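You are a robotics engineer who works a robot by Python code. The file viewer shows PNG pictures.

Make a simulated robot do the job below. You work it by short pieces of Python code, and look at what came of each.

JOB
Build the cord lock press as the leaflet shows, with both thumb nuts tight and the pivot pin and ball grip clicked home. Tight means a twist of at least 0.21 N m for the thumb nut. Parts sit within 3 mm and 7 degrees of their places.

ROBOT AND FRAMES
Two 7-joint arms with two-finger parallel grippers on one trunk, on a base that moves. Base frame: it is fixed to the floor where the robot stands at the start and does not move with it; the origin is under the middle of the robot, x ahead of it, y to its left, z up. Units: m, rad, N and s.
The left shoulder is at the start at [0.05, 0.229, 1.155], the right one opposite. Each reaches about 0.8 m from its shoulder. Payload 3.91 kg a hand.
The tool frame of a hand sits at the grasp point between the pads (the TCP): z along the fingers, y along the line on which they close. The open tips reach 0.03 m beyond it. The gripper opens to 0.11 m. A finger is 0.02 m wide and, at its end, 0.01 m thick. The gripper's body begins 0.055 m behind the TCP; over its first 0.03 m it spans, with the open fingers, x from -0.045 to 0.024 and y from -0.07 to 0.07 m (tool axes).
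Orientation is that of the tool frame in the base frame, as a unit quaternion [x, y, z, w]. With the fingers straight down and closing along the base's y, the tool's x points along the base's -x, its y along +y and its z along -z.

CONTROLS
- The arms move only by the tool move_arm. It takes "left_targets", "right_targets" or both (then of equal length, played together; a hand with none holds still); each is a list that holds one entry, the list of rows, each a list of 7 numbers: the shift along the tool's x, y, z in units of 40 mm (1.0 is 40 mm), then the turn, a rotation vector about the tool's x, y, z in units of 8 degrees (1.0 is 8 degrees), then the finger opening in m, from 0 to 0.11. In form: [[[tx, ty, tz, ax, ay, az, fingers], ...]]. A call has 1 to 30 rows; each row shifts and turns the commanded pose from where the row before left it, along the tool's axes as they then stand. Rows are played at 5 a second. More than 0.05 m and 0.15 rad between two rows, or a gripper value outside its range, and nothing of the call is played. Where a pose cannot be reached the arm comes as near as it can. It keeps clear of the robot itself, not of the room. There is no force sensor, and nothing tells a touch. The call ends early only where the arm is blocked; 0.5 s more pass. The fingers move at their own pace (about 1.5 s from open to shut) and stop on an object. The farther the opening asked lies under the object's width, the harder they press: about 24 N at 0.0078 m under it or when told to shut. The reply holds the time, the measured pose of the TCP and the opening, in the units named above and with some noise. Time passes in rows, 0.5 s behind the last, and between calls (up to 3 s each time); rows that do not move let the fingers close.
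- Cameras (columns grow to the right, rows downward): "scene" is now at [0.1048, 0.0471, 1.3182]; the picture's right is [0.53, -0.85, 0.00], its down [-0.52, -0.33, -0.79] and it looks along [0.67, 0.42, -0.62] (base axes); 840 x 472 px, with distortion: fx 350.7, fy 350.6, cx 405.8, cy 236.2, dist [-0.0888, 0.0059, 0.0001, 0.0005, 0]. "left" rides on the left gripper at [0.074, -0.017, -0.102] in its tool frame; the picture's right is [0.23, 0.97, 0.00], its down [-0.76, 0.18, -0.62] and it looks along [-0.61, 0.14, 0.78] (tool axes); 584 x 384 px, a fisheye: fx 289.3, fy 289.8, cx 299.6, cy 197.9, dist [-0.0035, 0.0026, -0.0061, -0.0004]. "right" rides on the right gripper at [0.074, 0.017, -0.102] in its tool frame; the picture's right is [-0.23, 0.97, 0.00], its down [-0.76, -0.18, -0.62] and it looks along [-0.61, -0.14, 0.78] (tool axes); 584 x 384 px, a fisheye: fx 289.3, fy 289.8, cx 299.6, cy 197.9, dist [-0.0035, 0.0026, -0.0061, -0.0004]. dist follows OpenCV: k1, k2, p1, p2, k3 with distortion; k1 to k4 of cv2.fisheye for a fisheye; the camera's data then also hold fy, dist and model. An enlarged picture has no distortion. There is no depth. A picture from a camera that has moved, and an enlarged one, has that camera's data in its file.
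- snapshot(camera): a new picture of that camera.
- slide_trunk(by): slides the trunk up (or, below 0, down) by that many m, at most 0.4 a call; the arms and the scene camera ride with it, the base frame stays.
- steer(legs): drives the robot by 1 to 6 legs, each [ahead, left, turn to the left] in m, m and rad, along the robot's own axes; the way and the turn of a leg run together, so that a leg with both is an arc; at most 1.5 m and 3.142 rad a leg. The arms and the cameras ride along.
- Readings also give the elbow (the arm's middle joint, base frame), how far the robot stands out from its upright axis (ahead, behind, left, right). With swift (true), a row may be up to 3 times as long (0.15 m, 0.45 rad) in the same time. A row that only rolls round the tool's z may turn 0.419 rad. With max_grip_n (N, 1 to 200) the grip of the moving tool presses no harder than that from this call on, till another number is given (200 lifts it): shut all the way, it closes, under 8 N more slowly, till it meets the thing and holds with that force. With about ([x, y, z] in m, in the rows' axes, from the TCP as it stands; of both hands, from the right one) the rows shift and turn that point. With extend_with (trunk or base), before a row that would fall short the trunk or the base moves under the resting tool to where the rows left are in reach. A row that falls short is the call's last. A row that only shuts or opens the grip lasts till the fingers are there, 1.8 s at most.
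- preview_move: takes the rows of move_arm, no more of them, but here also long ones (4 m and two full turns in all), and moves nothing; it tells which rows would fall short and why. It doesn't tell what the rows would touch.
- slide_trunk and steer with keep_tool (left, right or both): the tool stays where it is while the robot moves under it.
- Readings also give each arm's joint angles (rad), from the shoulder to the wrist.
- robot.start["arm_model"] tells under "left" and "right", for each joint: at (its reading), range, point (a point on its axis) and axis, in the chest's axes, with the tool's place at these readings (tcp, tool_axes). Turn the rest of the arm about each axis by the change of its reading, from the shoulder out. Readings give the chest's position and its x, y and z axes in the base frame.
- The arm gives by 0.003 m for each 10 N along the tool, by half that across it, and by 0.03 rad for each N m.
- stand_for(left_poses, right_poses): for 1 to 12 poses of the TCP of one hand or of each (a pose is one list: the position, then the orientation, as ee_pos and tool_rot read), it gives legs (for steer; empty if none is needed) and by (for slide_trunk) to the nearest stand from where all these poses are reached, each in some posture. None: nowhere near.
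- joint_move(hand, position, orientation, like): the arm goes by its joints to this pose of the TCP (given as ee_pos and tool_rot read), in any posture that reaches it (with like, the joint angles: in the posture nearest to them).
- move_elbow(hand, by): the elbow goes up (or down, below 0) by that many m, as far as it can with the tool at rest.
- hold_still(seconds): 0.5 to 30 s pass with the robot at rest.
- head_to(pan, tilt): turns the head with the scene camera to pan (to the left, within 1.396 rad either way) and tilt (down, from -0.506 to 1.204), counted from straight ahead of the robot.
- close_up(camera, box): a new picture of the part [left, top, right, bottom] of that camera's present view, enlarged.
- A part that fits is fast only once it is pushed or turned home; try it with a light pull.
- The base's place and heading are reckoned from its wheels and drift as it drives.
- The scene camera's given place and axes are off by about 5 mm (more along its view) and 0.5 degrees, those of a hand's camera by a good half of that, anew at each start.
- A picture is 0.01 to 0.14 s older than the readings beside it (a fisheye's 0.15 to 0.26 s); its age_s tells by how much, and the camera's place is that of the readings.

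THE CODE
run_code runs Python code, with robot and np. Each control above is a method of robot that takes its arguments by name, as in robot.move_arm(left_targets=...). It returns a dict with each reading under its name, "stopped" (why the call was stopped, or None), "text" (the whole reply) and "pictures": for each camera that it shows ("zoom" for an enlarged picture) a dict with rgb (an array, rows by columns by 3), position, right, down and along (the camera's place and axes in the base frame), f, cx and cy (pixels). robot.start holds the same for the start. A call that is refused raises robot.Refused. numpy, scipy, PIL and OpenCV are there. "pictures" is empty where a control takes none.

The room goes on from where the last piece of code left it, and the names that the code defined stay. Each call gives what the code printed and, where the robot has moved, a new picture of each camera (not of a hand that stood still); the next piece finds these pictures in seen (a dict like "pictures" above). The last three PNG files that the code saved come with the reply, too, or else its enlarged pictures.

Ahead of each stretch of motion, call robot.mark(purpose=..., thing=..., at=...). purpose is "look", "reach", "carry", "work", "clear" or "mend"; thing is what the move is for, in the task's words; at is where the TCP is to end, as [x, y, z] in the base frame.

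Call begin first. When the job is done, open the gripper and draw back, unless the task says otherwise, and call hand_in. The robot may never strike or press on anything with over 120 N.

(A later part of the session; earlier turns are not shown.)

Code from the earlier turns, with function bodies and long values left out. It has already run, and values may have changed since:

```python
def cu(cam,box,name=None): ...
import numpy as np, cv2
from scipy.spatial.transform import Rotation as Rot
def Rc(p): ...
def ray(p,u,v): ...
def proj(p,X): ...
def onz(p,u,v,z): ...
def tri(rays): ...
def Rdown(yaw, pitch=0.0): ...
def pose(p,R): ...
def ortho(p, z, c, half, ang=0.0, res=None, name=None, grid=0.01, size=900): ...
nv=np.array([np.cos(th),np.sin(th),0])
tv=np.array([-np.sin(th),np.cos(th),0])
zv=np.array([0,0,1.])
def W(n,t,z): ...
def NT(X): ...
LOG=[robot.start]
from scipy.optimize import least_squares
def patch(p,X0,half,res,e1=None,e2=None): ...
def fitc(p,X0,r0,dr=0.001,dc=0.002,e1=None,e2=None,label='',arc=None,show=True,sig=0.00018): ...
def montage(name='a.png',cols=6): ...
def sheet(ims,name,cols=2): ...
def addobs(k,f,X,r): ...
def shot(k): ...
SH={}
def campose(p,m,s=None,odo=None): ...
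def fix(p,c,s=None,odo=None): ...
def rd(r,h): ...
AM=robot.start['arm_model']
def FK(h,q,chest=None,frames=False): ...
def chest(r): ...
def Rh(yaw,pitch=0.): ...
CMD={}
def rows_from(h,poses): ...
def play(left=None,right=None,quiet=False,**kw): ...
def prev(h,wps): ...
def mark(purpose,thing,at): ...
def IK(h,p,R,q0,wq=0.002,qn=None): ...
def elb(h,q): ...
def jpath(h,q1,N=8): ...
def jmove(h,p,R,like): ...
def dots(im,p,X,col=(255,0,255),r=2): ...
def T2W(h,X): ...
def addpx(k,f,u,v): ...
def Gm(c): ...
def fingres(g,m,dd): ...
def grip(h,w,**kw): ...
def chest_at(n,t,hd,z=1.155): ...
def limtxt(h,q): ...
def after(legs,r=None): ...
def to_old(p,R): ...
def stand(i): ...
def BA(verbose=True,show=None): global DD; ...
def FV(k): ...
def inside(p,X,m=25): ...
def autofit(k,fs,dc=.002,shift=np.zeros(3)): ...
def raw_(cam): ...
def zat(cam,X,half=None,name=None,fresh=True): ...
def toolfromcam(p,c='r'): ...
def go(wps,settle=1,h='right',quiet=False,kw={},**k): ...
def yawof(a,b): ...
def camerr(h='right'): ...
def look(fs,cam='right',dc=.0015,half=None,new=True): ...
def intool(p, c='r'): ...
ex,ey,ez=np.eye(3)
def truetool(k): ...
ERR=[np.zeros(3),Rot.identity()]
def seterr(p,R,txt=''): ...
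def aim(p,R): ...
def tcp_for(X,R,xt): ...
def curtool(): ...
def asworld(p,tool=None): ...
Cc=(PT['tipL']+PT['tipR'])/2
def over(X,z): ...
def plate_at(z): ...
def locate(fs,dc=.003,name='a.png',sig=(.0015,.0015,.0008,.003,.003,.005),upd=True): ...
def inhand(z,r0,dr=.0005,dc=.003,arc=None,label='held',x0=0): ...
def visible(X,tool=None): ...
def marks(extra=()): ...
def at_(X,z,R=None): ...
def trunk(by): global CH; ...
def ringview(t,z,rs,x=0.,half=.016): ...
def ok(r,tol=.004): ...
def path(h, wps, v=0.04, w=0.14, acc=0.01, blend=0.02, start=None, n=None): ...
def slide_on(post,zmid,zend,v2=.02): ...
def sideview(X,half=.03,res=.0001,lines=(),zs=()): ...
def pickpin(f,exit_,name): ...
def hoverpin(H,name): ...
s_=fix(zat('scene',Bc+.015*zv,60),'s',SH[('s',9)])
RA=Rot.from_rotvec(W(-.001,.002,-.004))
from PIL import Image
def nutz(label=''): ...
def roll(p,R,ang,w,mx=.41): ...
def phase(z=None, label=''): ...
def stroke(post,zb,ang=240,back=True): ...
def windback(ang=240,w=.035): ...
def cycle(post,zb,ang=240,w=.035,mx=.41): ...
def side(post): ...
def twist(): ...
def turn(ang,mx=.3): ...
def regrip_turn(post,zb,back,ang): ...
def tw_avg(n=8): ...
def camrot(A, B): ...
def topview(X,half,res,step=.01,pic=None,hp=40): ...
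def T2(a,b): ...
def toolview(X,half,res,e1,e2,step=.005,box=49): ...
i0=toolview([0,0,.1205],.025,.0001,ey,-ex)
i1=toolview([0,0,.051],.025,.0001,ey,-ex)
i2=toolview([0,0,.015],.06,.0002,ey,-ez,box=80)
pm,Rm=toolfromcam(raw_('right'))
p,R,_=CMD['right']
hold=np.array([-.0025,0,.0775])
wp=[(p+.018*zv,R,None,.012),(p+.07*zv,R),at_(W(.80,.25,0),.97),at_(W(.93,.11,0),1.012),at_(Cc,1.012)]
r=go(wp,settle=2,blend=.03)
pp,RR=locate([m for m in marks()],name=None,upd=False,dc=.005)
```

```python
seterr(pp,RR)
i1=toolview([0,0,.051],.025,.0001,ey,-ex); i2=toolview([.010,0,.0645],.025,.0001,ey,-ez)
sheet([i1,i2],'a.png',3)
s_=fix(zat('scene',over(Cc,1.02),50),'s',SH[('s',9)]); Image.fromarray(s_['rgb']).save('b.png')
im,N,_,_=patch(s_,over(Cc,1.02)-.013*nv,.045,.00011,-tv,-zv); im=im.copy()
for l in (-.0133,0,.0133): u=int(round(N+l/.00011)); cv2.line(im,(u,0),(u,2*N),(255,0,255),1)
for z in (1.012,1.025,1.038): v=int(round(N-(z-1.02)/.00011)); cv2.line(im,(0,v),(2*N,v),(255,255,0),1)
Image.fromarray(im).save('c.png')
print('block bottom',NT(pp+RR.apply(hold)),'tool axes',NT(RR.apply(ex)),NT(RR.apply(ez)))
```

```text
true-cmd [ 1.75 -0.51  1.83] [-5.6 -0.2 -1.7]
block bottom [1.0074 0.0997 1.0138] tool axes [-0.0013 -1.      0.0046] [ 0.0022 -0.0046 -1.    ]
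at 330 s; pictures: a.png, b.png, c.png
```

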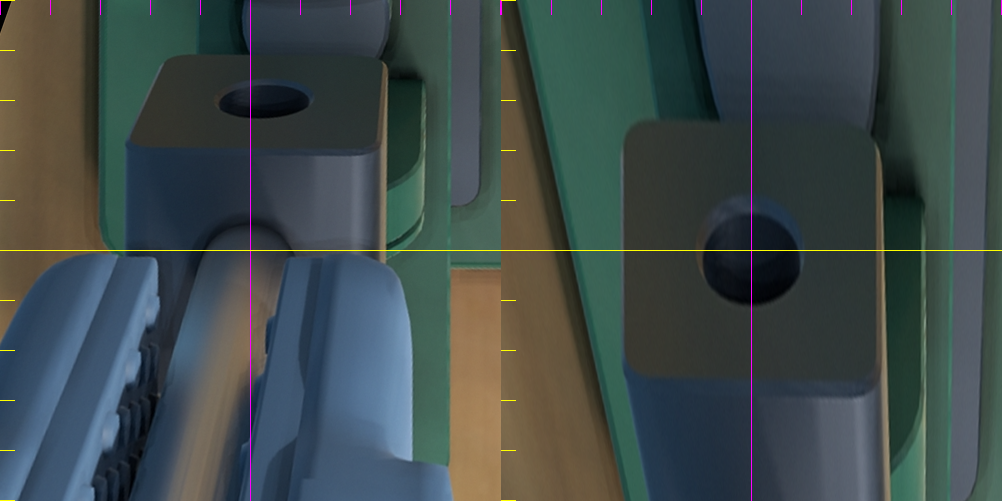

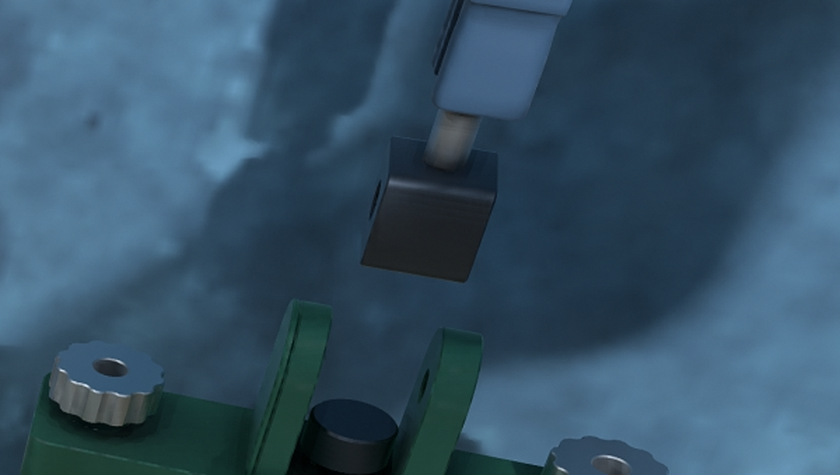

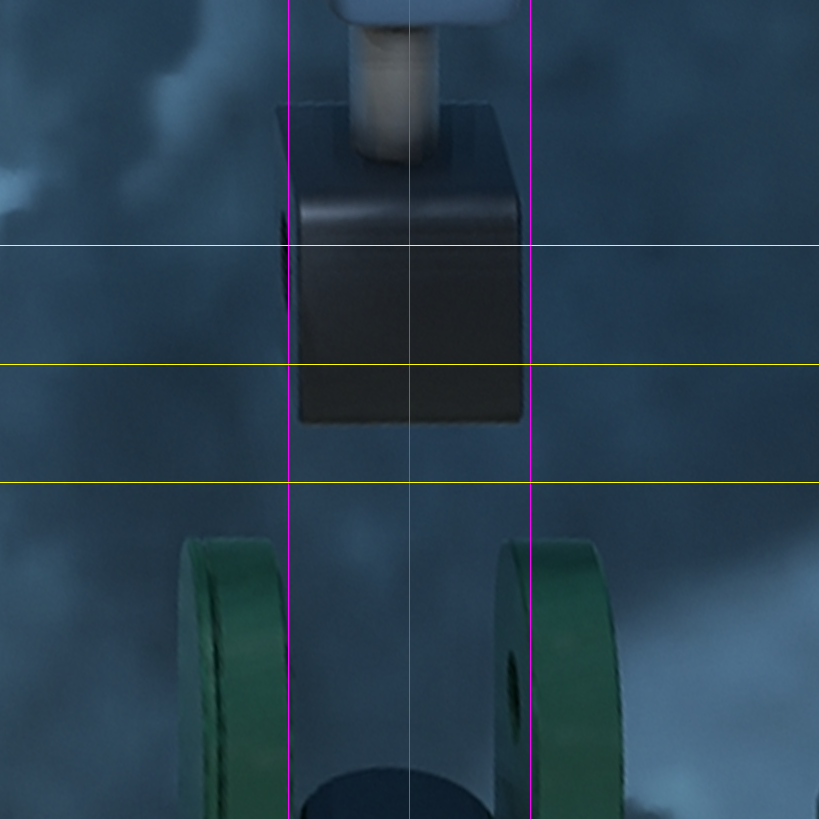

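```python
p,R,_=CMD['right']; R2=R*Rot.from_rotvec([0,0,-.005]); zb=1.016
def lv(z): return (p+W(-.0004,0,0)+(z-zb)*zv,R2)
r=go([lv(1.003)+(None,.01),lv(.989)+(None,.005)],acc=.006,blend=.002,settle=0)
e=(rd(r,'right')[0]-CMD['right'][0])[2]
if e<.0045: r=go([lv(.9680)],v=.008,acc=.006,settle=2)
def frontview(z=.985,half=.035,res=.0001,zs=(.9685,.9945),dn=-.013):
    s_=fix(zat('scene',over(Cc,z),36),'s',SH[('s',9)])
    im,N,_,_=patch(s_,over(Cc,z)+dn*nv,half,res,-tv,-zv); im=im.copy()
    for l in (-.0133,0,.0133): u=int(round(N+l/res)); cv2.line(im,(u,0),(u,30),(255,0,255),1)
    for z_ in zs: v=int(round(N-(z_-z)/res)); cv2.line(im,(0,v),(60,v),(255,255,0),1)
    return im
Image.fromarray(frontview()).save('a.png')
sheet([toolview([0,0,.0505],.03,.0001,ey,-ex),toolview([.0212,0,.0635],.03,.0001,ey,-ez)],'b.png')
```

```text
t=331.3 right cmd [1.0051 0.098  1.0625] err mm [ 2.  -0.1  5. ] rot mrad [-6. -2. -8.] w 0.0096 q [-0.567, 1.663, 0.679, 0.932, 1.562, -1.703, -1.038]
at 331 s; pictures: scene, right, a.png, b.png
```

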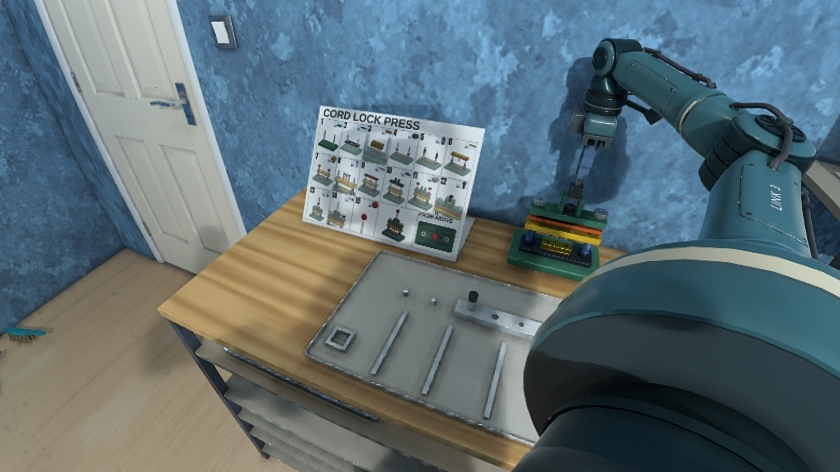

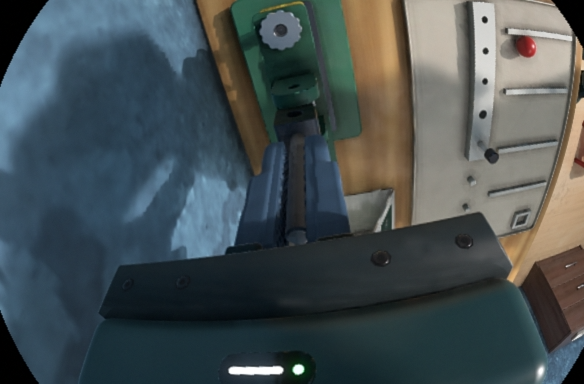

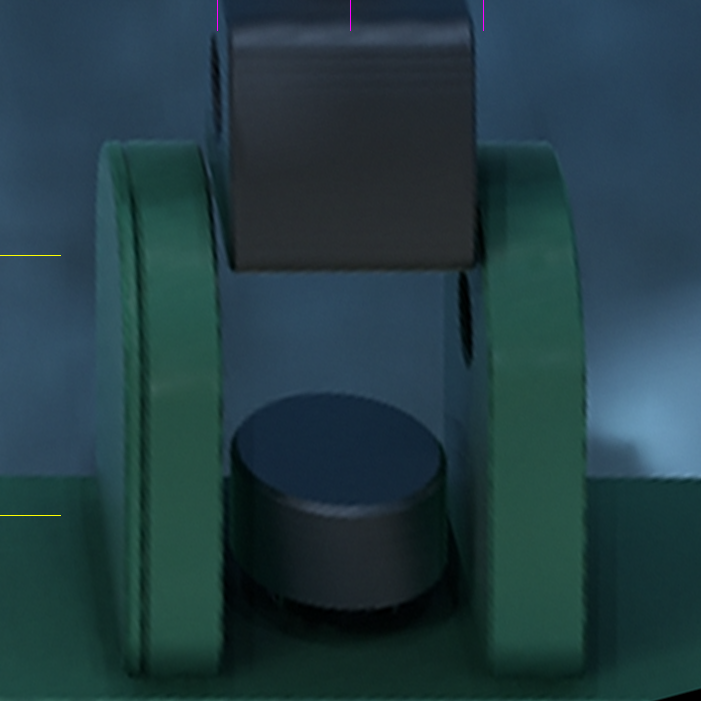

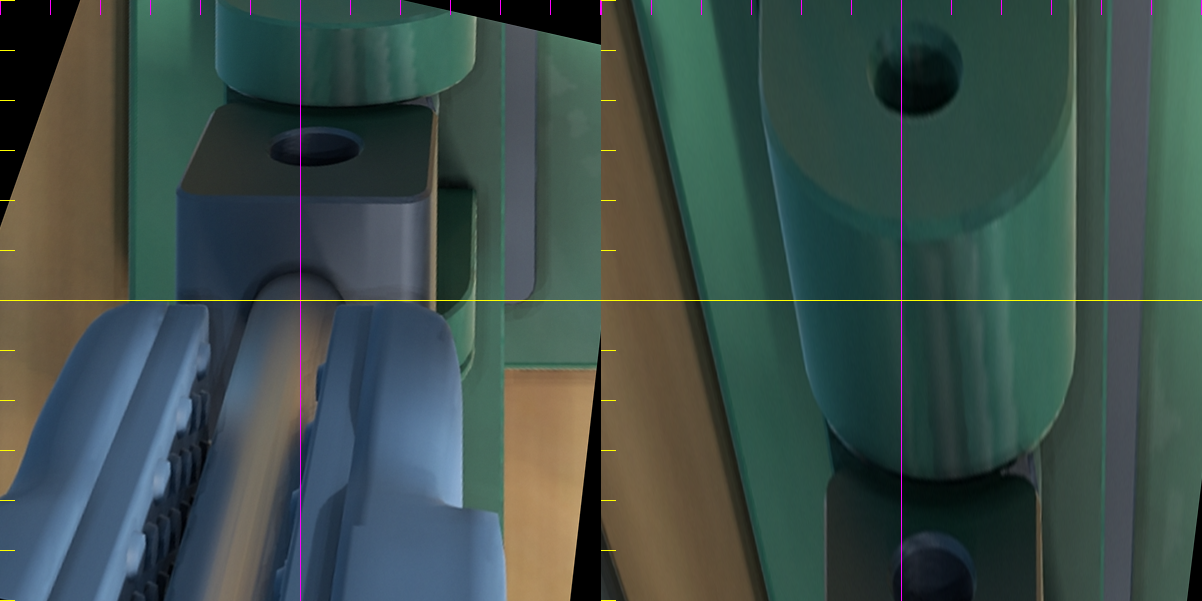

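```python
zb=1.0175
def lv(z): return (p+W(-.0015,-.0001,0)+(z-zb)*zv,R2)
r=go([lv(.9680)],v=.007,acc=.006,settle=2)
Image.fromarray(frontview()).save('a.png')
sheet([toolview([0,0,.0505],.03,.0001,ey,-ex),toolview([.0212,0,.0635],.03,.0001,ey,-ez)],'b.png')
locate(marks(),name=None); print('block bottom',NT(curtool()[0]+curtool()[1].apply([-.0018,0,.0765])))
```

```text
t=332.5 right cmd [1.004  0.0979 1.04  ] err mm [2.3 0.3 6.3] rot mrad [-4. -3. -8.] w 0.0096 q [-0.588, 1.635, 0.656, 0.958, 1.569, -1.655, -1.026]
moved [0.93 0.3  1.59] [-0.4 -1.2 -4.9] res [0.14 0.14 0.15 0.07]
 true-cmd [ 2.68 -0.2   3.42] [-5.9 -1.3 -6.6]
block bottom [1.0069 0.0992 0.9669]
at 333 s; pictures: scene, right, a.png, b.png
```

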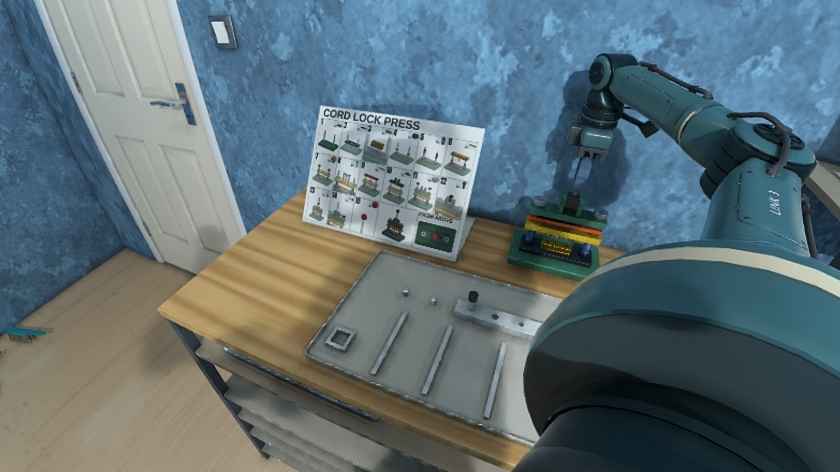

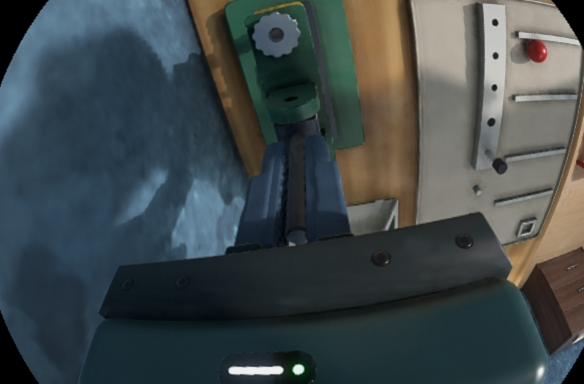

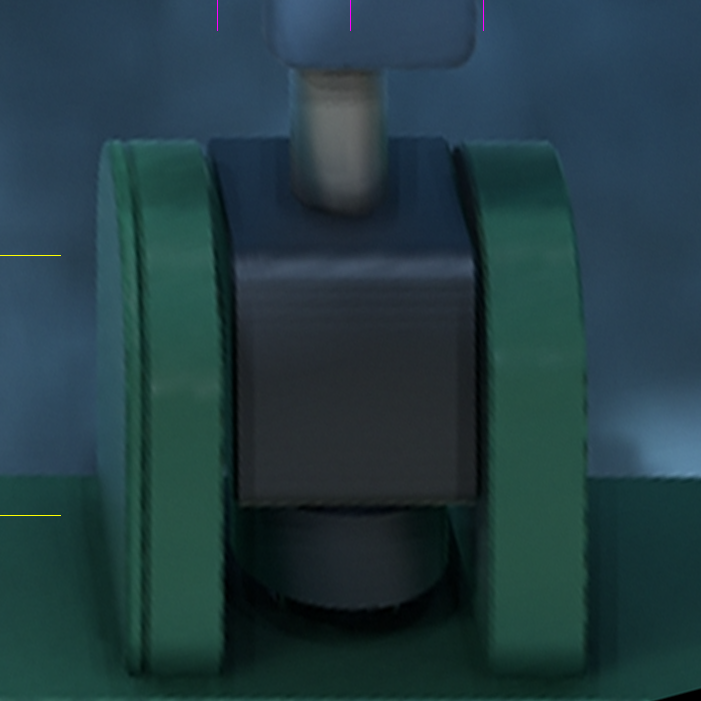

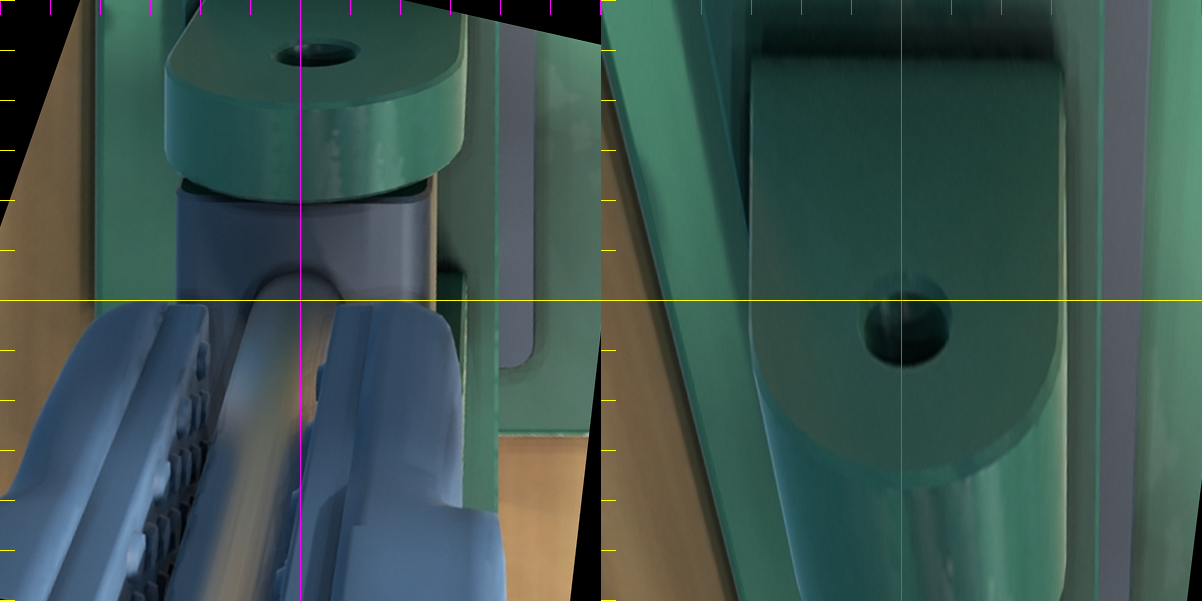

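```python
CH=chest(LOG[-1]); q0=np.array(LOG[-1]['right_joint angles'])
AL=17; HC=np.array([-.0053,0,.0239]); PD=np.array([-np.cos(np.radians(AL)),0,np.sin(np.radians(AL))])
PHC=W(.769,.2398,.8734)
print(NT(Rh(90,AL).apply(PD)),NT(Rh(135,AL-90).apply(PD)),NT(Rh(135,AL-90).apply(ez)))
p,R,_=CMD['right']
for psi in (110,125,140,155,170):
    Rp=Rh(psi,AL-90); G=tcp_for(PHC,Rp,HC)
    for qs in (q0,np.array([.64,.885,-.8,1.79,1.04,-1.65,0])):
        q,e=IK('right',G,Rp,qs); print(psi,q.round(2),round(e,4),elb('right',q).round(2))
    wp=[(p+W(0,.03,.02),R,.03),(W(.93,.17,1.07),R),(G+.07*zv,Rp),(G,Rp)]
    prev('right',wp)
```

```text
[0. 1. 0.] [-0. -0. -1.] [ 0.6762 -0.6762 -0.2924]
110 [-1.12  2.54  0.27  1.72  1.81 -1.55 -0.11] 0.0793 [0.71 0.21 1.29]
110 [ 1.53  0.61 -2.43  1.31  1.62 -1.98 -0.14] 0.0001 [0.71 0.23 1.16]
right hand would fall short: row 4, 5 (row 4: joint 1, 2 at its end (1 is at the shoulder); short by 0.02 m and 0.122 rad; another posture of the arm reaches the last pose; with extend_with the robot looks for a place from which the rows are in reach)
125 [-1.12  2.54  0.28  1.85  1.59 -1.54 -0.11] 0.0726 [0.71 0.21 1.29]
125 [ 1.54  0.65 -2.41  1.53  1.4  -1.98 -0.12] 0.0001 [0.72 0.22 1.17]
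right hand would fall short: row 4, 5 (row 4: joint 1, 2 at its end (1 is at the shoulder); short by 0.01 m and 0.052 rad; another posture of the arm reaches the last pose; with extend_with the robot looks for a place from which the rows are in reach)
140 [-1.12  2.54  0.27  1.99  1.36 -1.54 -0.1 ] 0.0661 [0.71 0.21 1.29]
140 [ 1.55  0.68 -2.43  1.73  1.18 -1.98 -0.12] 0.0001 [0.72 0.21 1.17]
right hand would fall short: row 5 (row 5: joint 1, 2 at its end (1 is at the shoulder); short by 0.075 m and 0.07 rad; another posture of the arm reaches the last pose; with extend_with the robot looks for a place from which the rows are in reach)
155 [-1.12  2.54  0.22  2.12  1.11 -1.54 -0.08] 0.0601 [0.71 0.21 1.28]
155 [ 1.56  0.72 -2.5   1.91  0.94 -1.98 -0.14] 0.0001 [0.73 0.2  1.17]
right hand would fall short: row 5, 6 (row 5: joint 1, 2 at its end (1 is at the shoulder); short by 0.004 m and 0.017 rad; another posture of the arm reaches the last pose; with extend_with the robot looks for a place from which the rows are in reach)
170 [-1.12  2.54  0.14  2.23  0.84 -1.54 -0.06] 0.0552 [0.71 0.21 1.28]
170 [ 1.55  0.82 -2.54  2.07  0.61 -1.98 -0.23] 0.0056 [0.74 0.17 1.17]
right hand would fall short: row 6 (row 6: joint 1, 2 at its end (1 is at the shoulder); short by 0.063 m and 0.035 rad; another posture of the arm reaches the last pose; with extend_with the robot looks for a place from which the rows are in reach)
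at 333 s; pictures: scene
```

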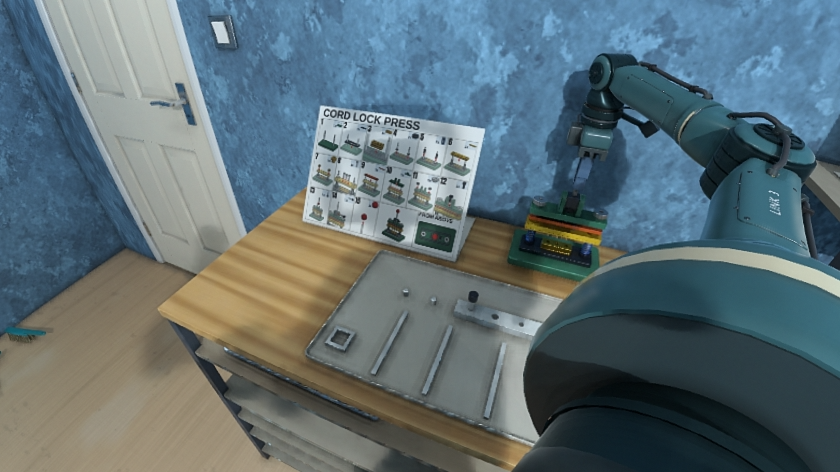

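```python
lo,hi=np.array(AM['right']['range']).T; rng=np.random.default_rng(0)
def IKm(p,R,q0):
    Rm=R.as_matrix()
    def f(q):
        pp,RR=FK('right',q,CH); m=np.minimum(q-lo,hi-q); m[3]=min(hi[3]-q[3],q[3]-.2)
        return np.r_[pp-p,.2*Rot.from_matrix(RR@Rm.T).as_rotvec(),.002*np.maximum(0,.8-m)**2,1e-5*(q-q0)]
    s=least_squares(f,np.clip(q0,lo+.02,hi-.02),bounds=(lo+.01,hi-.01),max_nfev=60); q=s.x
    return q,np.linalg.norm(s.fun[:6]),np.minimum(q-lo,hi-q).min()
def best(p,R,seeds):
    out=[]
    for s in seeds:
        q,e,m=IKm(p,R,np.array(s,float))
        if e<.001 and not any(np.abs(q-o[0]).max()<.3 for o in out): out.append((q,m))
    return sorted(out,key=lambda o:-o[1])
import time; t0=time.time()
seeds=[[.64,.885,-.8,1.79,1.04,-1.65,0],[.4,1.7,-.8,1.9,1.5,-1.,0],[.5,1.2,-.8,1.8,0,-1,-2],[.5,1.2,-.8,1.8,0,1,0],[.5,1.2,-.8,1.8,-1.5,1,2],[.5,1.2,-.8,1.8,0,-1,2]]
for psi in (130,150,170,190,210,230,250):
    Rp=Rh(psi,AL-90); G=tcp_for(PHC,Rp,HC)
    for q,m in best(G,Rp,seeds)[:2]: print('B',psi,q.round(2),round(m,2),elb('right',q).round(2))
print(time.time()-t0)
Ri=Rh(90,AL)
for tt in (.018,.0695):
    G=tcp_for(W(1.0065,tt,.9813),Ri,HC)
    for q,m in best(G,Ri,seeds)[:3]: print('ins',tt,q.round(2),round(m,2),elb('right',q).round(2))
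```

```text
B 130 [ 0.24 -0.17  0.27  1.6   1.6   1.77  1.41] 0.23 [0.44 0.17 0.9 ]
B 130 [ 1.55  0.65 -2.43  1.6   1.34 -1.97 -0.12] 0.04 [0.72 0.22 1.17]
B 150 [-0.01 -0.04  0.07  1.85 -1.32 -1.64 -1.83] 0.36 [0.45 0.09 0.88]
B 150 [ 1.54  0.72 -2.45  1.85  1.   -2.   -0.14] 0.01 [0.73 0.2  1.17]
B 170 [-0.23  0.34 -0.15  2.07 -0.99 -1.64 -1.76] 0.36 [ 0.52 -0.02  0.9 ]
B 170 [ 1.55  0.8  -2.55  2.07  0.62 -2.   -0.21] 0.01 [0.74 0.17 1.17]
B 190 [-0.37  0.88 -0.37  2.21 -0.69 -1.61 -1.43] 0.3 [ 0.63 -0.08  0.99]
B 190 [-0.1   1.11 -0.74  2.21 -0.53 -1.77 -1.2 ] 0.23 [ 0.69 -0.05  1.04]
B 210 [-0.18  1.4  -0.87  2.26 -0.65 -1.47 -0.97] 0.26 [ 0.72 -0.06  1.12]
B 210 [-0.36 -0.39  0.67  2.26  0.3  -0.49  2.77] 0.01 [0.31 0.03 0.91]
B 230 [-0.22  1.63 -0.99  2.19 -0.95 -1.2  -0.69] 0.32 [ 0.73 -0.06  1.19]
B 230 [ 0.42  1.62 -1.61  2.19 -0.96 -1.17 -0.71] 0.32 [ 0.73 -0.07  1.19]
B 250 [-0.34  1.75 -0.96  2.03 -1.39 -1.04 -0.33] 0.48 [ 0.73 -0.05  1.22]
B 250 [ 0.45  1.72 -1.65  2.03 -1.46 -0.9  -0.36] 0.48 [ 0.72 -0.08  1.21]
10.312914371490479
ins 0.018 [ 0.06  1.89 -0.94  0.86 -0.39  1.21  1.53] 0.67 [ 0.72 -0.06  1.27]
ins 0.018 [ 0.88  1.77 -1.21  0.86  2.17 -1.36 -1.42] 0.64 [ 0.71 -0.09  1.22]
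ins 0.018 [-0.65  1.34  1.06  0.86 -1.68  1.68  1.8 ] 0.33 [ 0.71 -0.09  1.14]
ins 0.0695 [-0.01  1.88 -0.73  0.93 -0.53  1.18  1.69] 0.69 [ 0.72 -0.05  1.27]
ins 0.0695 [ 0.65  1.74 -0.96  0.93  2.15 -1.32 -1.29] 0.68 [ 0.72 -0.08  1.23]
ins 0.0695 [-0.6   1.39  0.89  0.93 -1.58  1.6   1.93] 0.4 [ 0.72 -0.08  1.15]
at 333 s; pictures: none, as the robot has not moved
```

```python
def prev2(wps):
    q=path('right',wps,v=.15,w=.45,acc=.3,blend=.02); print(len(q),end=' ')
    r=robot.preview_move(right_targets=[rows_from('right',q[:30])]); print(r['text'])
p,R,_=CMD['right']
for psi in (195,210,225,240):
    Rp=Rh(psi,AL-90); G=tcp_for(PHC,Rp,HC); I0=tcp_for(W(1.0065,.018,.9813),Ri,HC); I1=tcp_for(W(1.0065,.0695,.9813),Ri,HC)
    print(psi,np.degrees((R.inv()*Rp).magnitude()).round(),np.degrees((Ri.inv()*Rp).magnitude()).round())
    wp=[(p+W(0,.03,.02),R,.03),(W(.93,.15,1.07),R),(G+.07*zv,Rp),(G,Rp),(G+.07*zv,Rp),(I0+W(-.09,0,.06),Ri),(I0+.04*zv,Ri),(I0,Ri),(I1,Ri)]
    prev2(wp)
```

```text
195 121.0 129.0
13 every row is in reach
210 132.0 139.0
14 right hand would fall short: row 9 (row 9: joint 4 at its end (1 is at the shoulder); short by 0.053 m and 0.436 rad; another posture of the arm reaches the last pose; with extend_with the robot looks for a place from which the rows are in reach)
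225 144.0 149.0
15 every row is in reach
240 156.0 159.0
16 every row is in reach
at 333 s; pictures: scene
```

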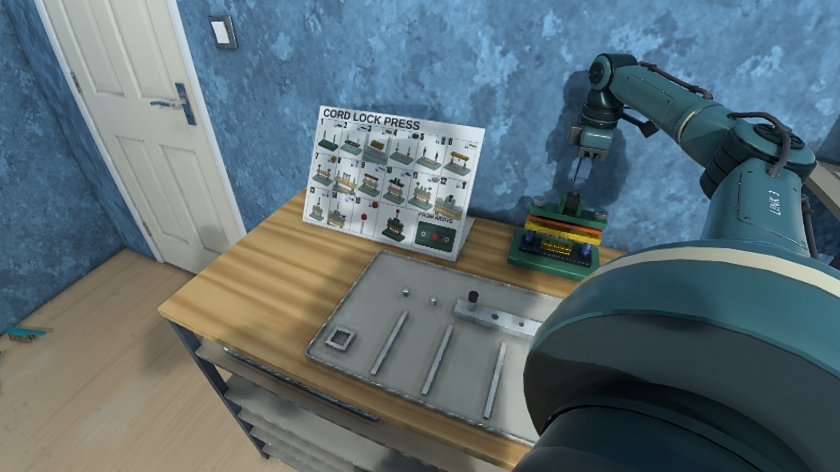

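```python
def boxpts(x,y,z,n=5): return np.array([[a,b,c] for a in np.linspace(*x,n) for b in np.linspace(*y,n) for c in np.linspace(*z,n)])
def handpts(w):
    return np.vstack([boxpts((-.045,.024),(-.07,.07),(-.055,-.11),7),boxpts((-.05,.05),(-.05,.05),(-.11,-.24)),boxpts((.055,.10),(-.005,.04),(-.09,-.135),3),
        boxpts((-.01,.01),(w/2,w/2+.0145),(-.055,0),4),boxpts((-.01,.01),(-w/2,-w/2-.0145),(-.055,0),4),boxpts((-.01,.01),(w/2,w/2+.0105),(0,.03),3),boxpts((-.01,.01),(-w/2,-w/2-.0105),(0,.03),3)])
OBS={'wall':((1.105,2),(-1,1),(0,2)),'leaflet':((.90,1.1),(.27,.65),(0,1.07)),'plates':((.98,1.034),(.01,.19),(0,.9535)),'base':((.94,1.08),(-.01,.21),(0,.85)),'cheekR':((.9915,1.0215),(.0765,.0862),(0,.997)),'cheekL':((.9915,1.0215),(.1128,.125),(0,.997)),
 'rod':((1.0015,1.0115),(.0945,.1045),(0,1.073)),'nutR':((.9926,1.0206),(.0235,.0515),(0,.9692)),'nutL':((.993,1.021),(.1475,.1755),(0,.9692)),'tray':((.5,.9),(-.1,.5),(0,.839)),'ball':((.675,.705),(.08,.11),(0,.853))}
M_nt=np.array([nv,tv,zv])
def clear(q,extra=None):
    res={k:(9,0) for k in OBS}; wd=[]
    for i,(p,R,w) in enumerate(q):
        pts=handpts(max(w,.018)); pts=pts if extra is None else np.vstack([pts,extra]); X=(p+R.apply(pts))@M_nt.T
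        for k,b in OBS.items():
            b=np.array(b); d=np.linalg.norm(np.maximum(0,np.maximum(b[:,0]-X,X-b[:,1])),axis=1).min()
            if d<res[k][0]: res[k]=(d,i)
        wd.append(np.linalg.norm(NT(p-.19*R.apply(ez))-[.448,.068,CH[0][2]]))
    print({k:(round(v[0]*1e3),v[1]) for k,v in res.items()},'wrist dist %.3f %.3f'%(min(wd),max(wd)),len(q),'rows')
Rp=Rh(235,AL-90); G=tcp_for(PHC,Rp,HC); p,R,_=CMD['right']; fw=Rp.apply(ez)
def slerp(A,B,u): return A*Rot.from_rotvec(u*(A.inv()*B).as_rotvec())
HOV=G+.035*zv-.012*fw
wp=[(p+W(0,.028,.012),R,.034,.02),(W(.94,.15,1.06),R),(W(.83,.225,.98),slerp(R,Rp,.72)),(HOV,Rp)]
q=path('right',wp,blend=.025,w=.145); clear(q)
print(robot.preview_move(right_targets=[rows_from('right',q[:30])])['text'])
```

```text
{'wall': (31, 0), 'leaflet': (23, 9), 'plates': (60, 0), 'base': (130, 16), 'cheekR': (20, 0), 'cheekL': (17, 0), 'rod': (9, 0), 'nutR': (64, 0), 'nutL': (53, 1), 'tray': (58, 24), 'ball': (55, 24)} wrist dist 0.271 0.559 25 rows
every row is in reach
at 333 s; pictures: scene
```

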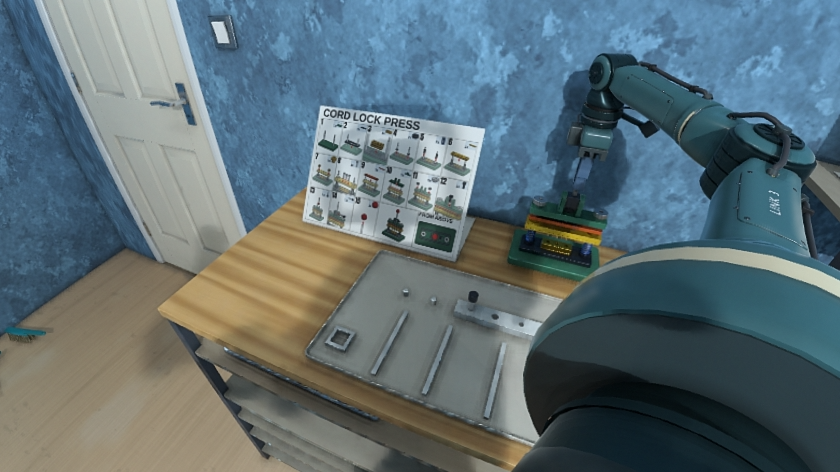

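```python
p,R,_=CMD['right']; mark('clear','lever',p+W(0,.034,.012))
r=play(right=[(p,R,.034)])
Image.fromarray(frontview(z=1.02,half=.06,res=.00018)).save('c.png')
OFFZ=W(.002,0,.002)
mark('reach','pivot pin',G)
wp=[(p+W(0,.034,.014),R,.034,.02),(W(.94,.14,1.06),R),(W(.83,.21,.98),slerp(R,Rp,.72)),(HOV-OFFZ,Rp)]
q=path('right',wp,blend=.025,w=.145); clear(q)
r=go(wp,blend=.025,w=.145,settle=2); print([l for l in r['text'].split('\n') if 'reach' in l], NT(np.array(r['right_elbow'])))
cu('right',[220,30,380,190],'a.png'); zat('scene',W(.769,.24,.89),50,'b.png')
```

```text
t=333.3 right cmd [1.004  0.0979 1.04  ] err mm [2.5 0.4 6.5] rot mrad [-4. -3. -8.] w 0.0334 q [-0.588, 1.635, 0.656, 0.958, 1.571, -1.655, -1.026]
{'wall': (31, 0), 'leaflet': (32, 9), 'plates': (60, 0), 'base': (130, 16), 'cheekR': (20, 0), 'cheekL': (17, 0), 'rod': (9, 0), 'nutR': (64, 0), 'nutL': (53, 1), 'tray': (56, 24), 'ball': (53, 24)} wrist dist 0.269 0.559 25 rows
t=338.8 right cmd [0.7482 0.2129 0.922 ] err mm [1.7 0.6 3.9] rot mrad [-2. -4. -4.] w 0.0334 q [-1.045, 0.593, 0.525, 2.29, -0.3, -0.241, -2.035]
[] [ 0.5212 -0.1971  1.0495]
at 339 s; pictures: scene, right, c.png, a.png, b.png
```

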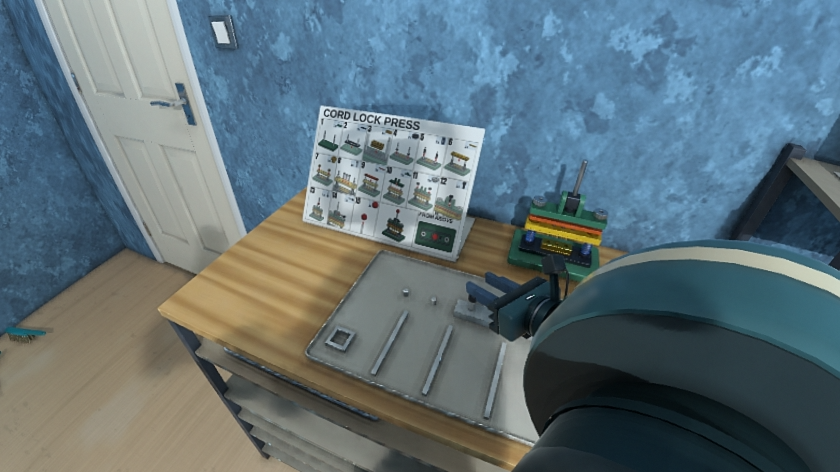

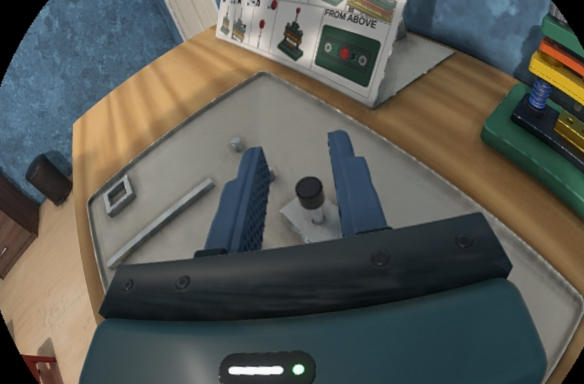

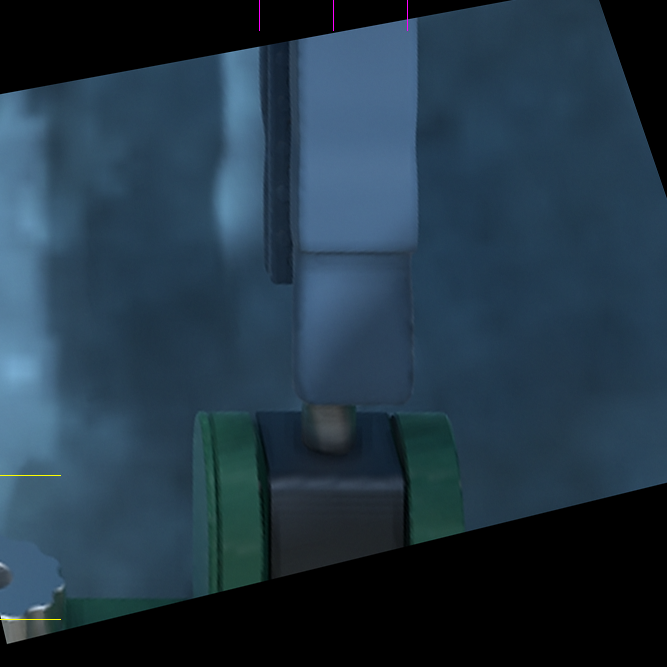

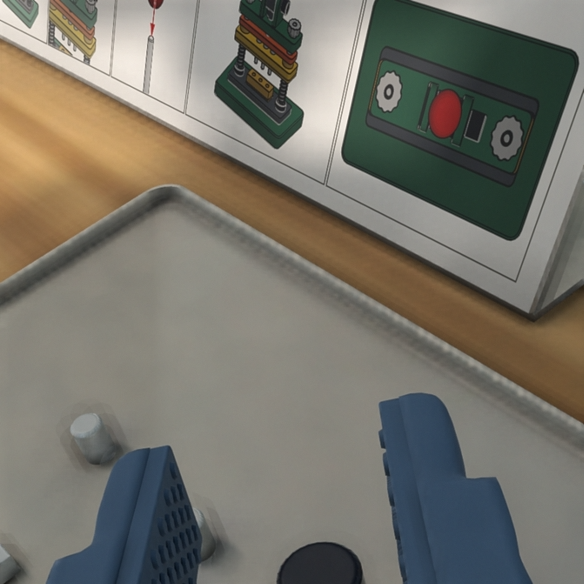

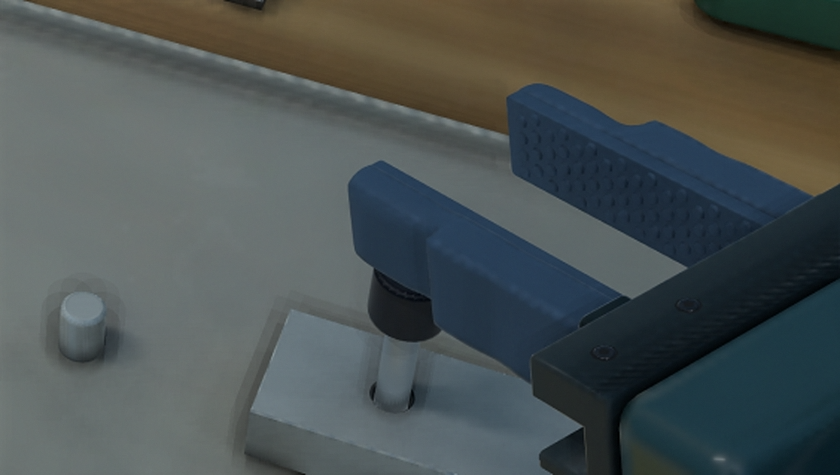

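```python
pm,Rm=toolfromcam(raw_('right')); seterr(pm,Rm)
PTOP=W(.769,.2398,.8805)
pp,RR=locate([(PTOP,.0080),(W(.7693,.2399,.838),.0048)][:1],name='a.png',dc=.004)
print('head in tool',(RR.inv().apply(PHC-pp)*1e3).round(1),'pin dir',RR.inv().apply(-zv).round(4),PD)
s_=fix(zat('scene',W(.769,.24,.89),50),'s',SH[('s',9)]); im=s_['rgb'].copy(); w=LOG[-1]['right_width']
for sy in (-1,1):
    for x in (-.01,.01):
        for y in (w/2,w/2+.0105):
            u,v=proj(s_,pp+RR.apply([x,sy*y,.03]))[0]; cv2.circle(im,(int(round(u)),int(round(v))),2,(255,0,255),-1)
Image.fromarray(im).save('b.png')
Gc=aim(G,Rp)
I0=tcp_for(W(1.0065,.018,.9813),Ri,HC); I1=tcp_for(W(1.0065,.0695,.9813),Ri,HC)
prev2([Gc,(Gc[0]+.035*zv,Gc[1]),(W(.85,.15,1.0),slerp(Rp,Ri,.4)),(I0+W(-.06,0,.045),Ri),(I0+.02*zv,Ri),(I0,Ri),(I1,Ri)])
```

```text
true-cmd [3.83 2.46 4.42] [-1.9 -4.3 -5.7]
moved [-1.58 -2.7  -1.45] [-0.3  0.2 -0. ] res [0.12]
 true-cmd [ 2.25 -0.24  2.97] [-2.2 -4.1 -5.7]
head in tool [-39.7  -0.8  46.4] pin dir [-0.9565 -0.0046  0.2918] [-0.9563  0.      0.2924]
8 every row is in reach
at 339 s; pictures: scene, a.png, b.png
```

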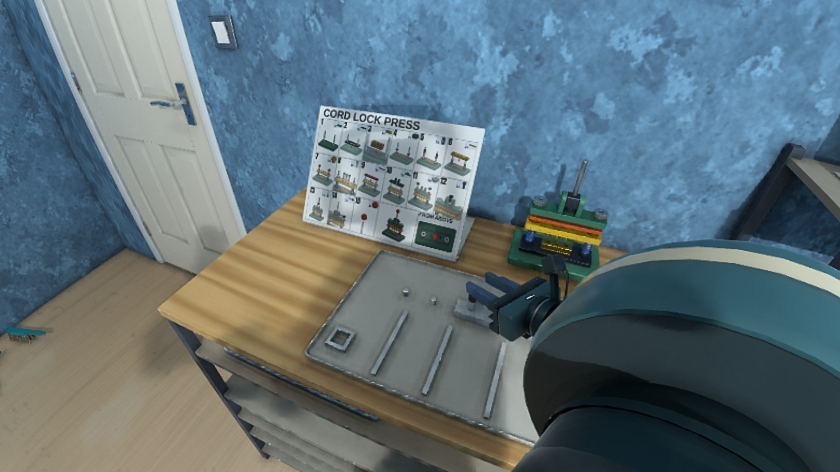

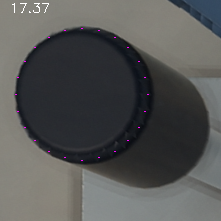

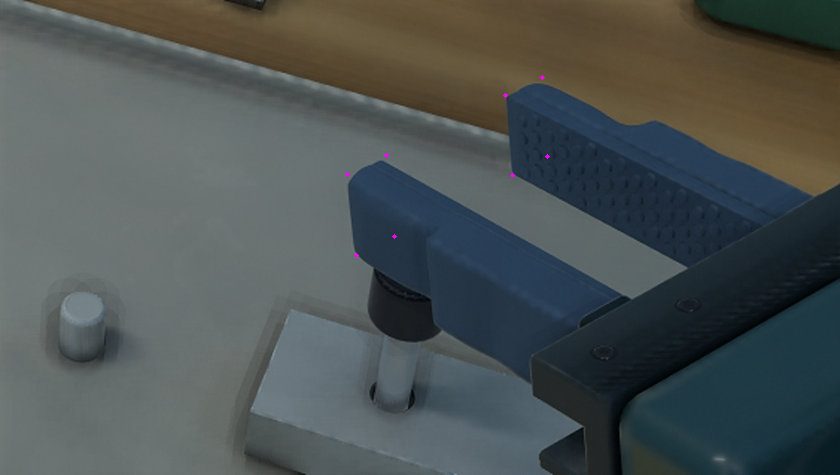

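```python
r=go([Gc],v=.011,acc=.006,settle=2); print([l for l in r['text'].split('\n') if 'reach' in l])
pp,RR=locate([(PTOP,.0087)],name='a.png',dc=.003)
print('head in tool',(RR.inv().apply(PHC-pp)*1e3).round(1),'want',HC*1e3,'pin dir',RR.inv().apply(-zv).round(4),PD)
def tips_on(s_,pp,RR,w):
    im=s_['rgb'].copy()
    for sy in (-1,1):
        for x in (-.01,.01):
            for y in (w/2,w/2+.0105):
                u,v=proj(s_,pp+RR.apply([x,sy*y,.03]))[0]; cv2.circle(im,(int(round(u)),int(round(v))),2,(255,0,255),-1)
    return im
s_=fix(zat('scene',W(.769,.24,.875),40),'s',SH[('s',9)]); Image.fromarray(tips_on(s_,pp,RR,r['right_width'])).save('b.png')
cu('right',[240,110,370,240],'c.png')
```

```text
t=340.3 right cmd [0.7545 0.2226 0.8825] err mm [2.4 0.5 3.9] rot mrad [-9.  0. -1.] w 0.0334 q [-0.925, 0.565, 0.422, 2.157, -0.36, -0.18, -2.049]
[]
moved [ 1.62  0.58 -0.51] [-3.4  5.1  2.8] res [0.05]
 true-cmd [3.88 0.34 2.46] [-5.6  1.  -2.8]
head in tool [-5.1 -0.9 22.4] want [-5.3  0.  23.9] pin dir [-0.9546  0.0023  0.2978] [-0.9563  0.      0.2924]
at 340 s; pictures: scene, right, a.png, b.png, c.png
```

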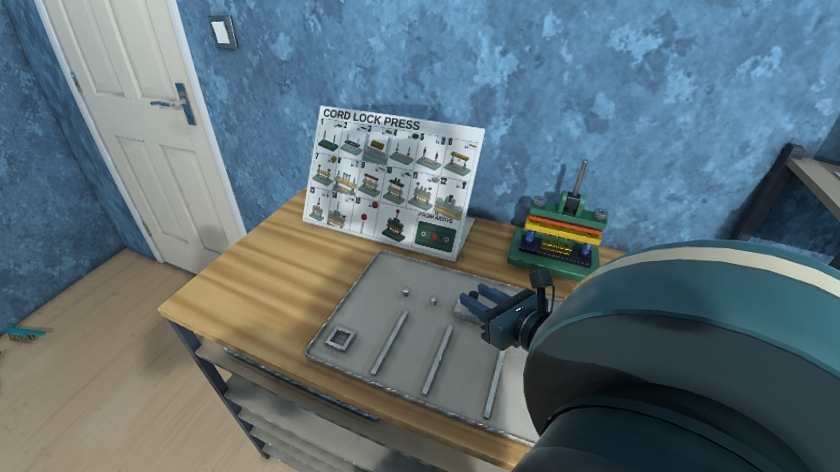

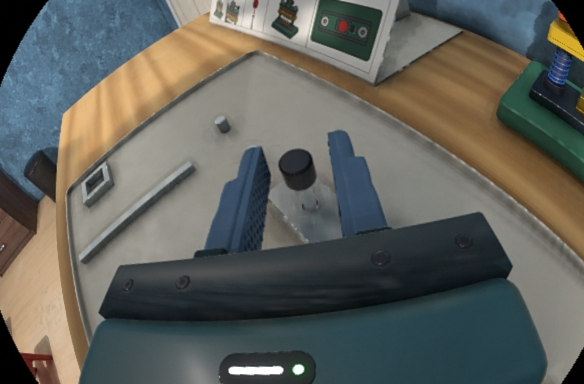

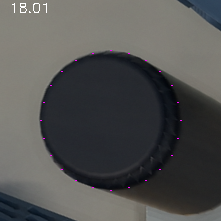

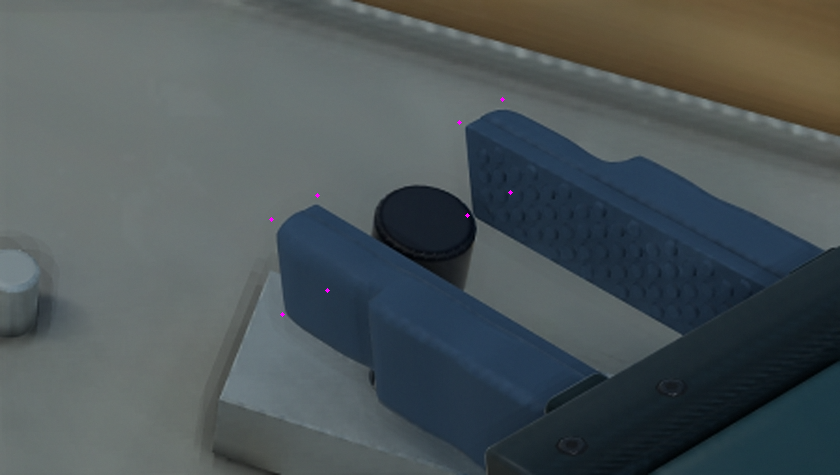

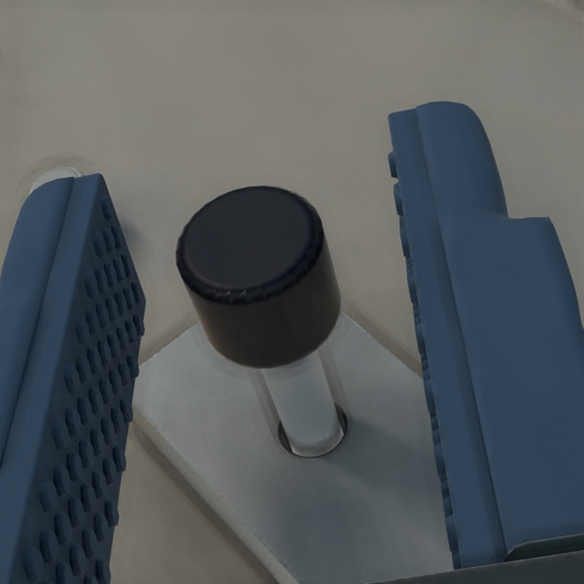

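```python
p,R,_=CMD['right']; p1=p+.0012*zv+R.apply([0,-.0007,0])
r=play(right=[(p1,R,.028),(p1,R,0.),(p1,R,0.)]); assert .016<r['right_width']<.019
s_=fix(zat('scene',W(.769,.24,.875),40),'s',SH[('s',9)]); pp,RR=curtool(); Image.fromarray(tips_on(s_,pp,RR,r['right_width'])).save('b.png')
cu('right',[240,110,370,240],'c.png')
hold=HC+.0012*PD; ERR[0]=W(.002,-.0003,.002); ERR[1]=Rot.from_rotvec(W(-.004,0,-.004))
def pinpose(t,z=.9813,n=1.0065,R=None):
    R=R or Ri; return aim(tcp_for(W(n,t,z),R,hold),R)
H0=pinpose(.012,.9863)
wp=[(p1+.022*zv,R,None,.012),(p1+.045*zv,R),(W(.85,.15,1.0),slerp(Rp,Ri,.4)),(H0[0]+W(-.06,0,.04),H0[1]),(H0[0]+.015*zv,H0[1]),H0+(None,.012)]
pinpts=np.array([hold+s*PD+d for s in np.linspace(-.007,.053,13) for d in (0*ex,.004*ey,-.004*ey,.004*ez,-.004*ez)])
q=path('right',wp,blend=.02,w=.145); clear(q[3:],pinpts)
print(robot.preview_move(right_targets=[rows_from('right',q[:30])])['text'])
```

```text
t=341.2 right cmd [0.7539 0.223  0.8837] err mm [ 3.9 -0.6  3.9] rot mrad [-6.  1. -1.] w 0.0167 q [-0.927, 0.567, 0.424, 2.162, -0.36, -0.185, -2.047]
{'wall': (30, 22), 'leaflet': (89, 5), 'plates': (24, 23), 'base': (124, 23), 'cheekR': (10, 22), 'cheekL': (46, 22), 'rod': (28, 22), 'nutR': (11, 23), 'nutL': (82, 23), 'tray': (26, 0), 'ball': (65, 0)} wrist dist 0.267 0.571 24 rows
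every row is in reach
at 341 s; pictures: scene, right, b.png, c.png
```

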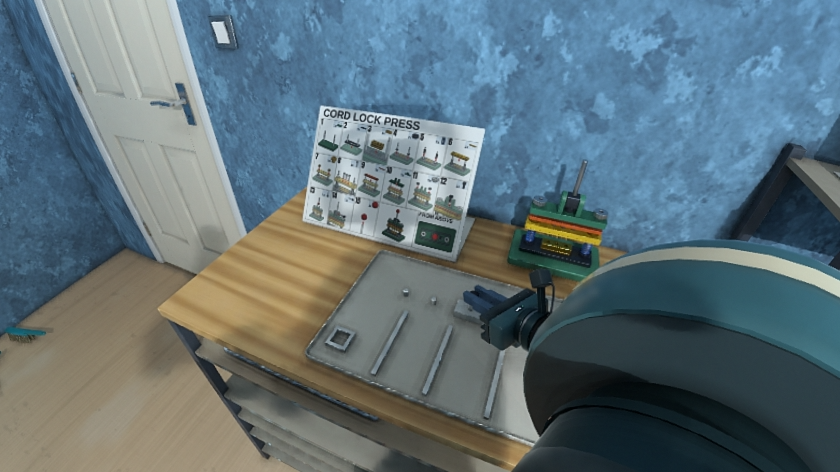

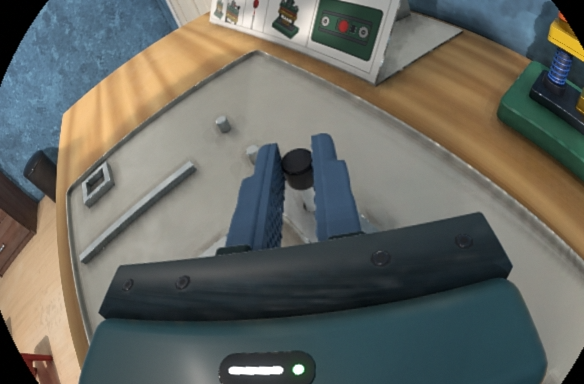

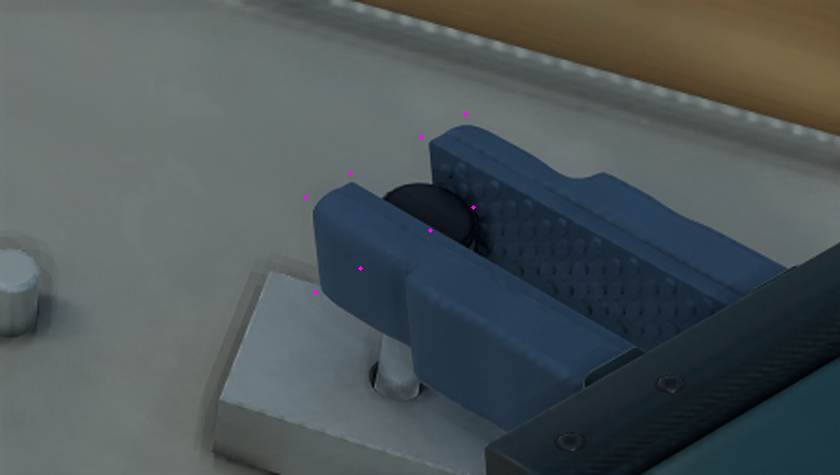

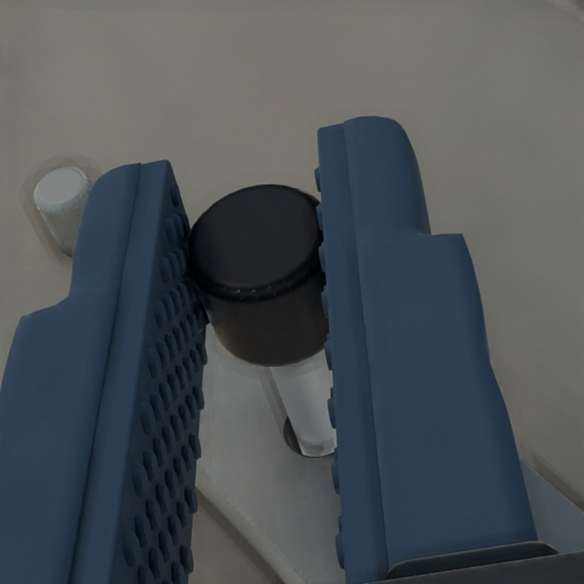

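```python
mark('carry','pivot pin',pinpose(.0695)[0])
r=go(wp,blend=.02,w=.145,settle=2); print([l for l in r['text'].split('\n') if 'reach' in l], NT(np.array(r['right_elbow'])))
cu('right',[240,110,370,240],'a.png'); SI=fix(zat('scene',W(1.0065,.05,.985),50,'b.png'),'s',SH[('s',9)])
```

```text
t=347.1 right cmd [ 1.0045 -0.001   1.0056] err mm [ 1.1 -0.7  5.2] rot mrad [-10.  -9.  -4.] w 0.0167 q [-0.672, 1.33, 1.117, 0.867, 1.431, -1.698, -1.346]
[] [ 0.712  -0.0893  1.1458]
at 347 s; pictures: scene, right, a.png, b.png
```

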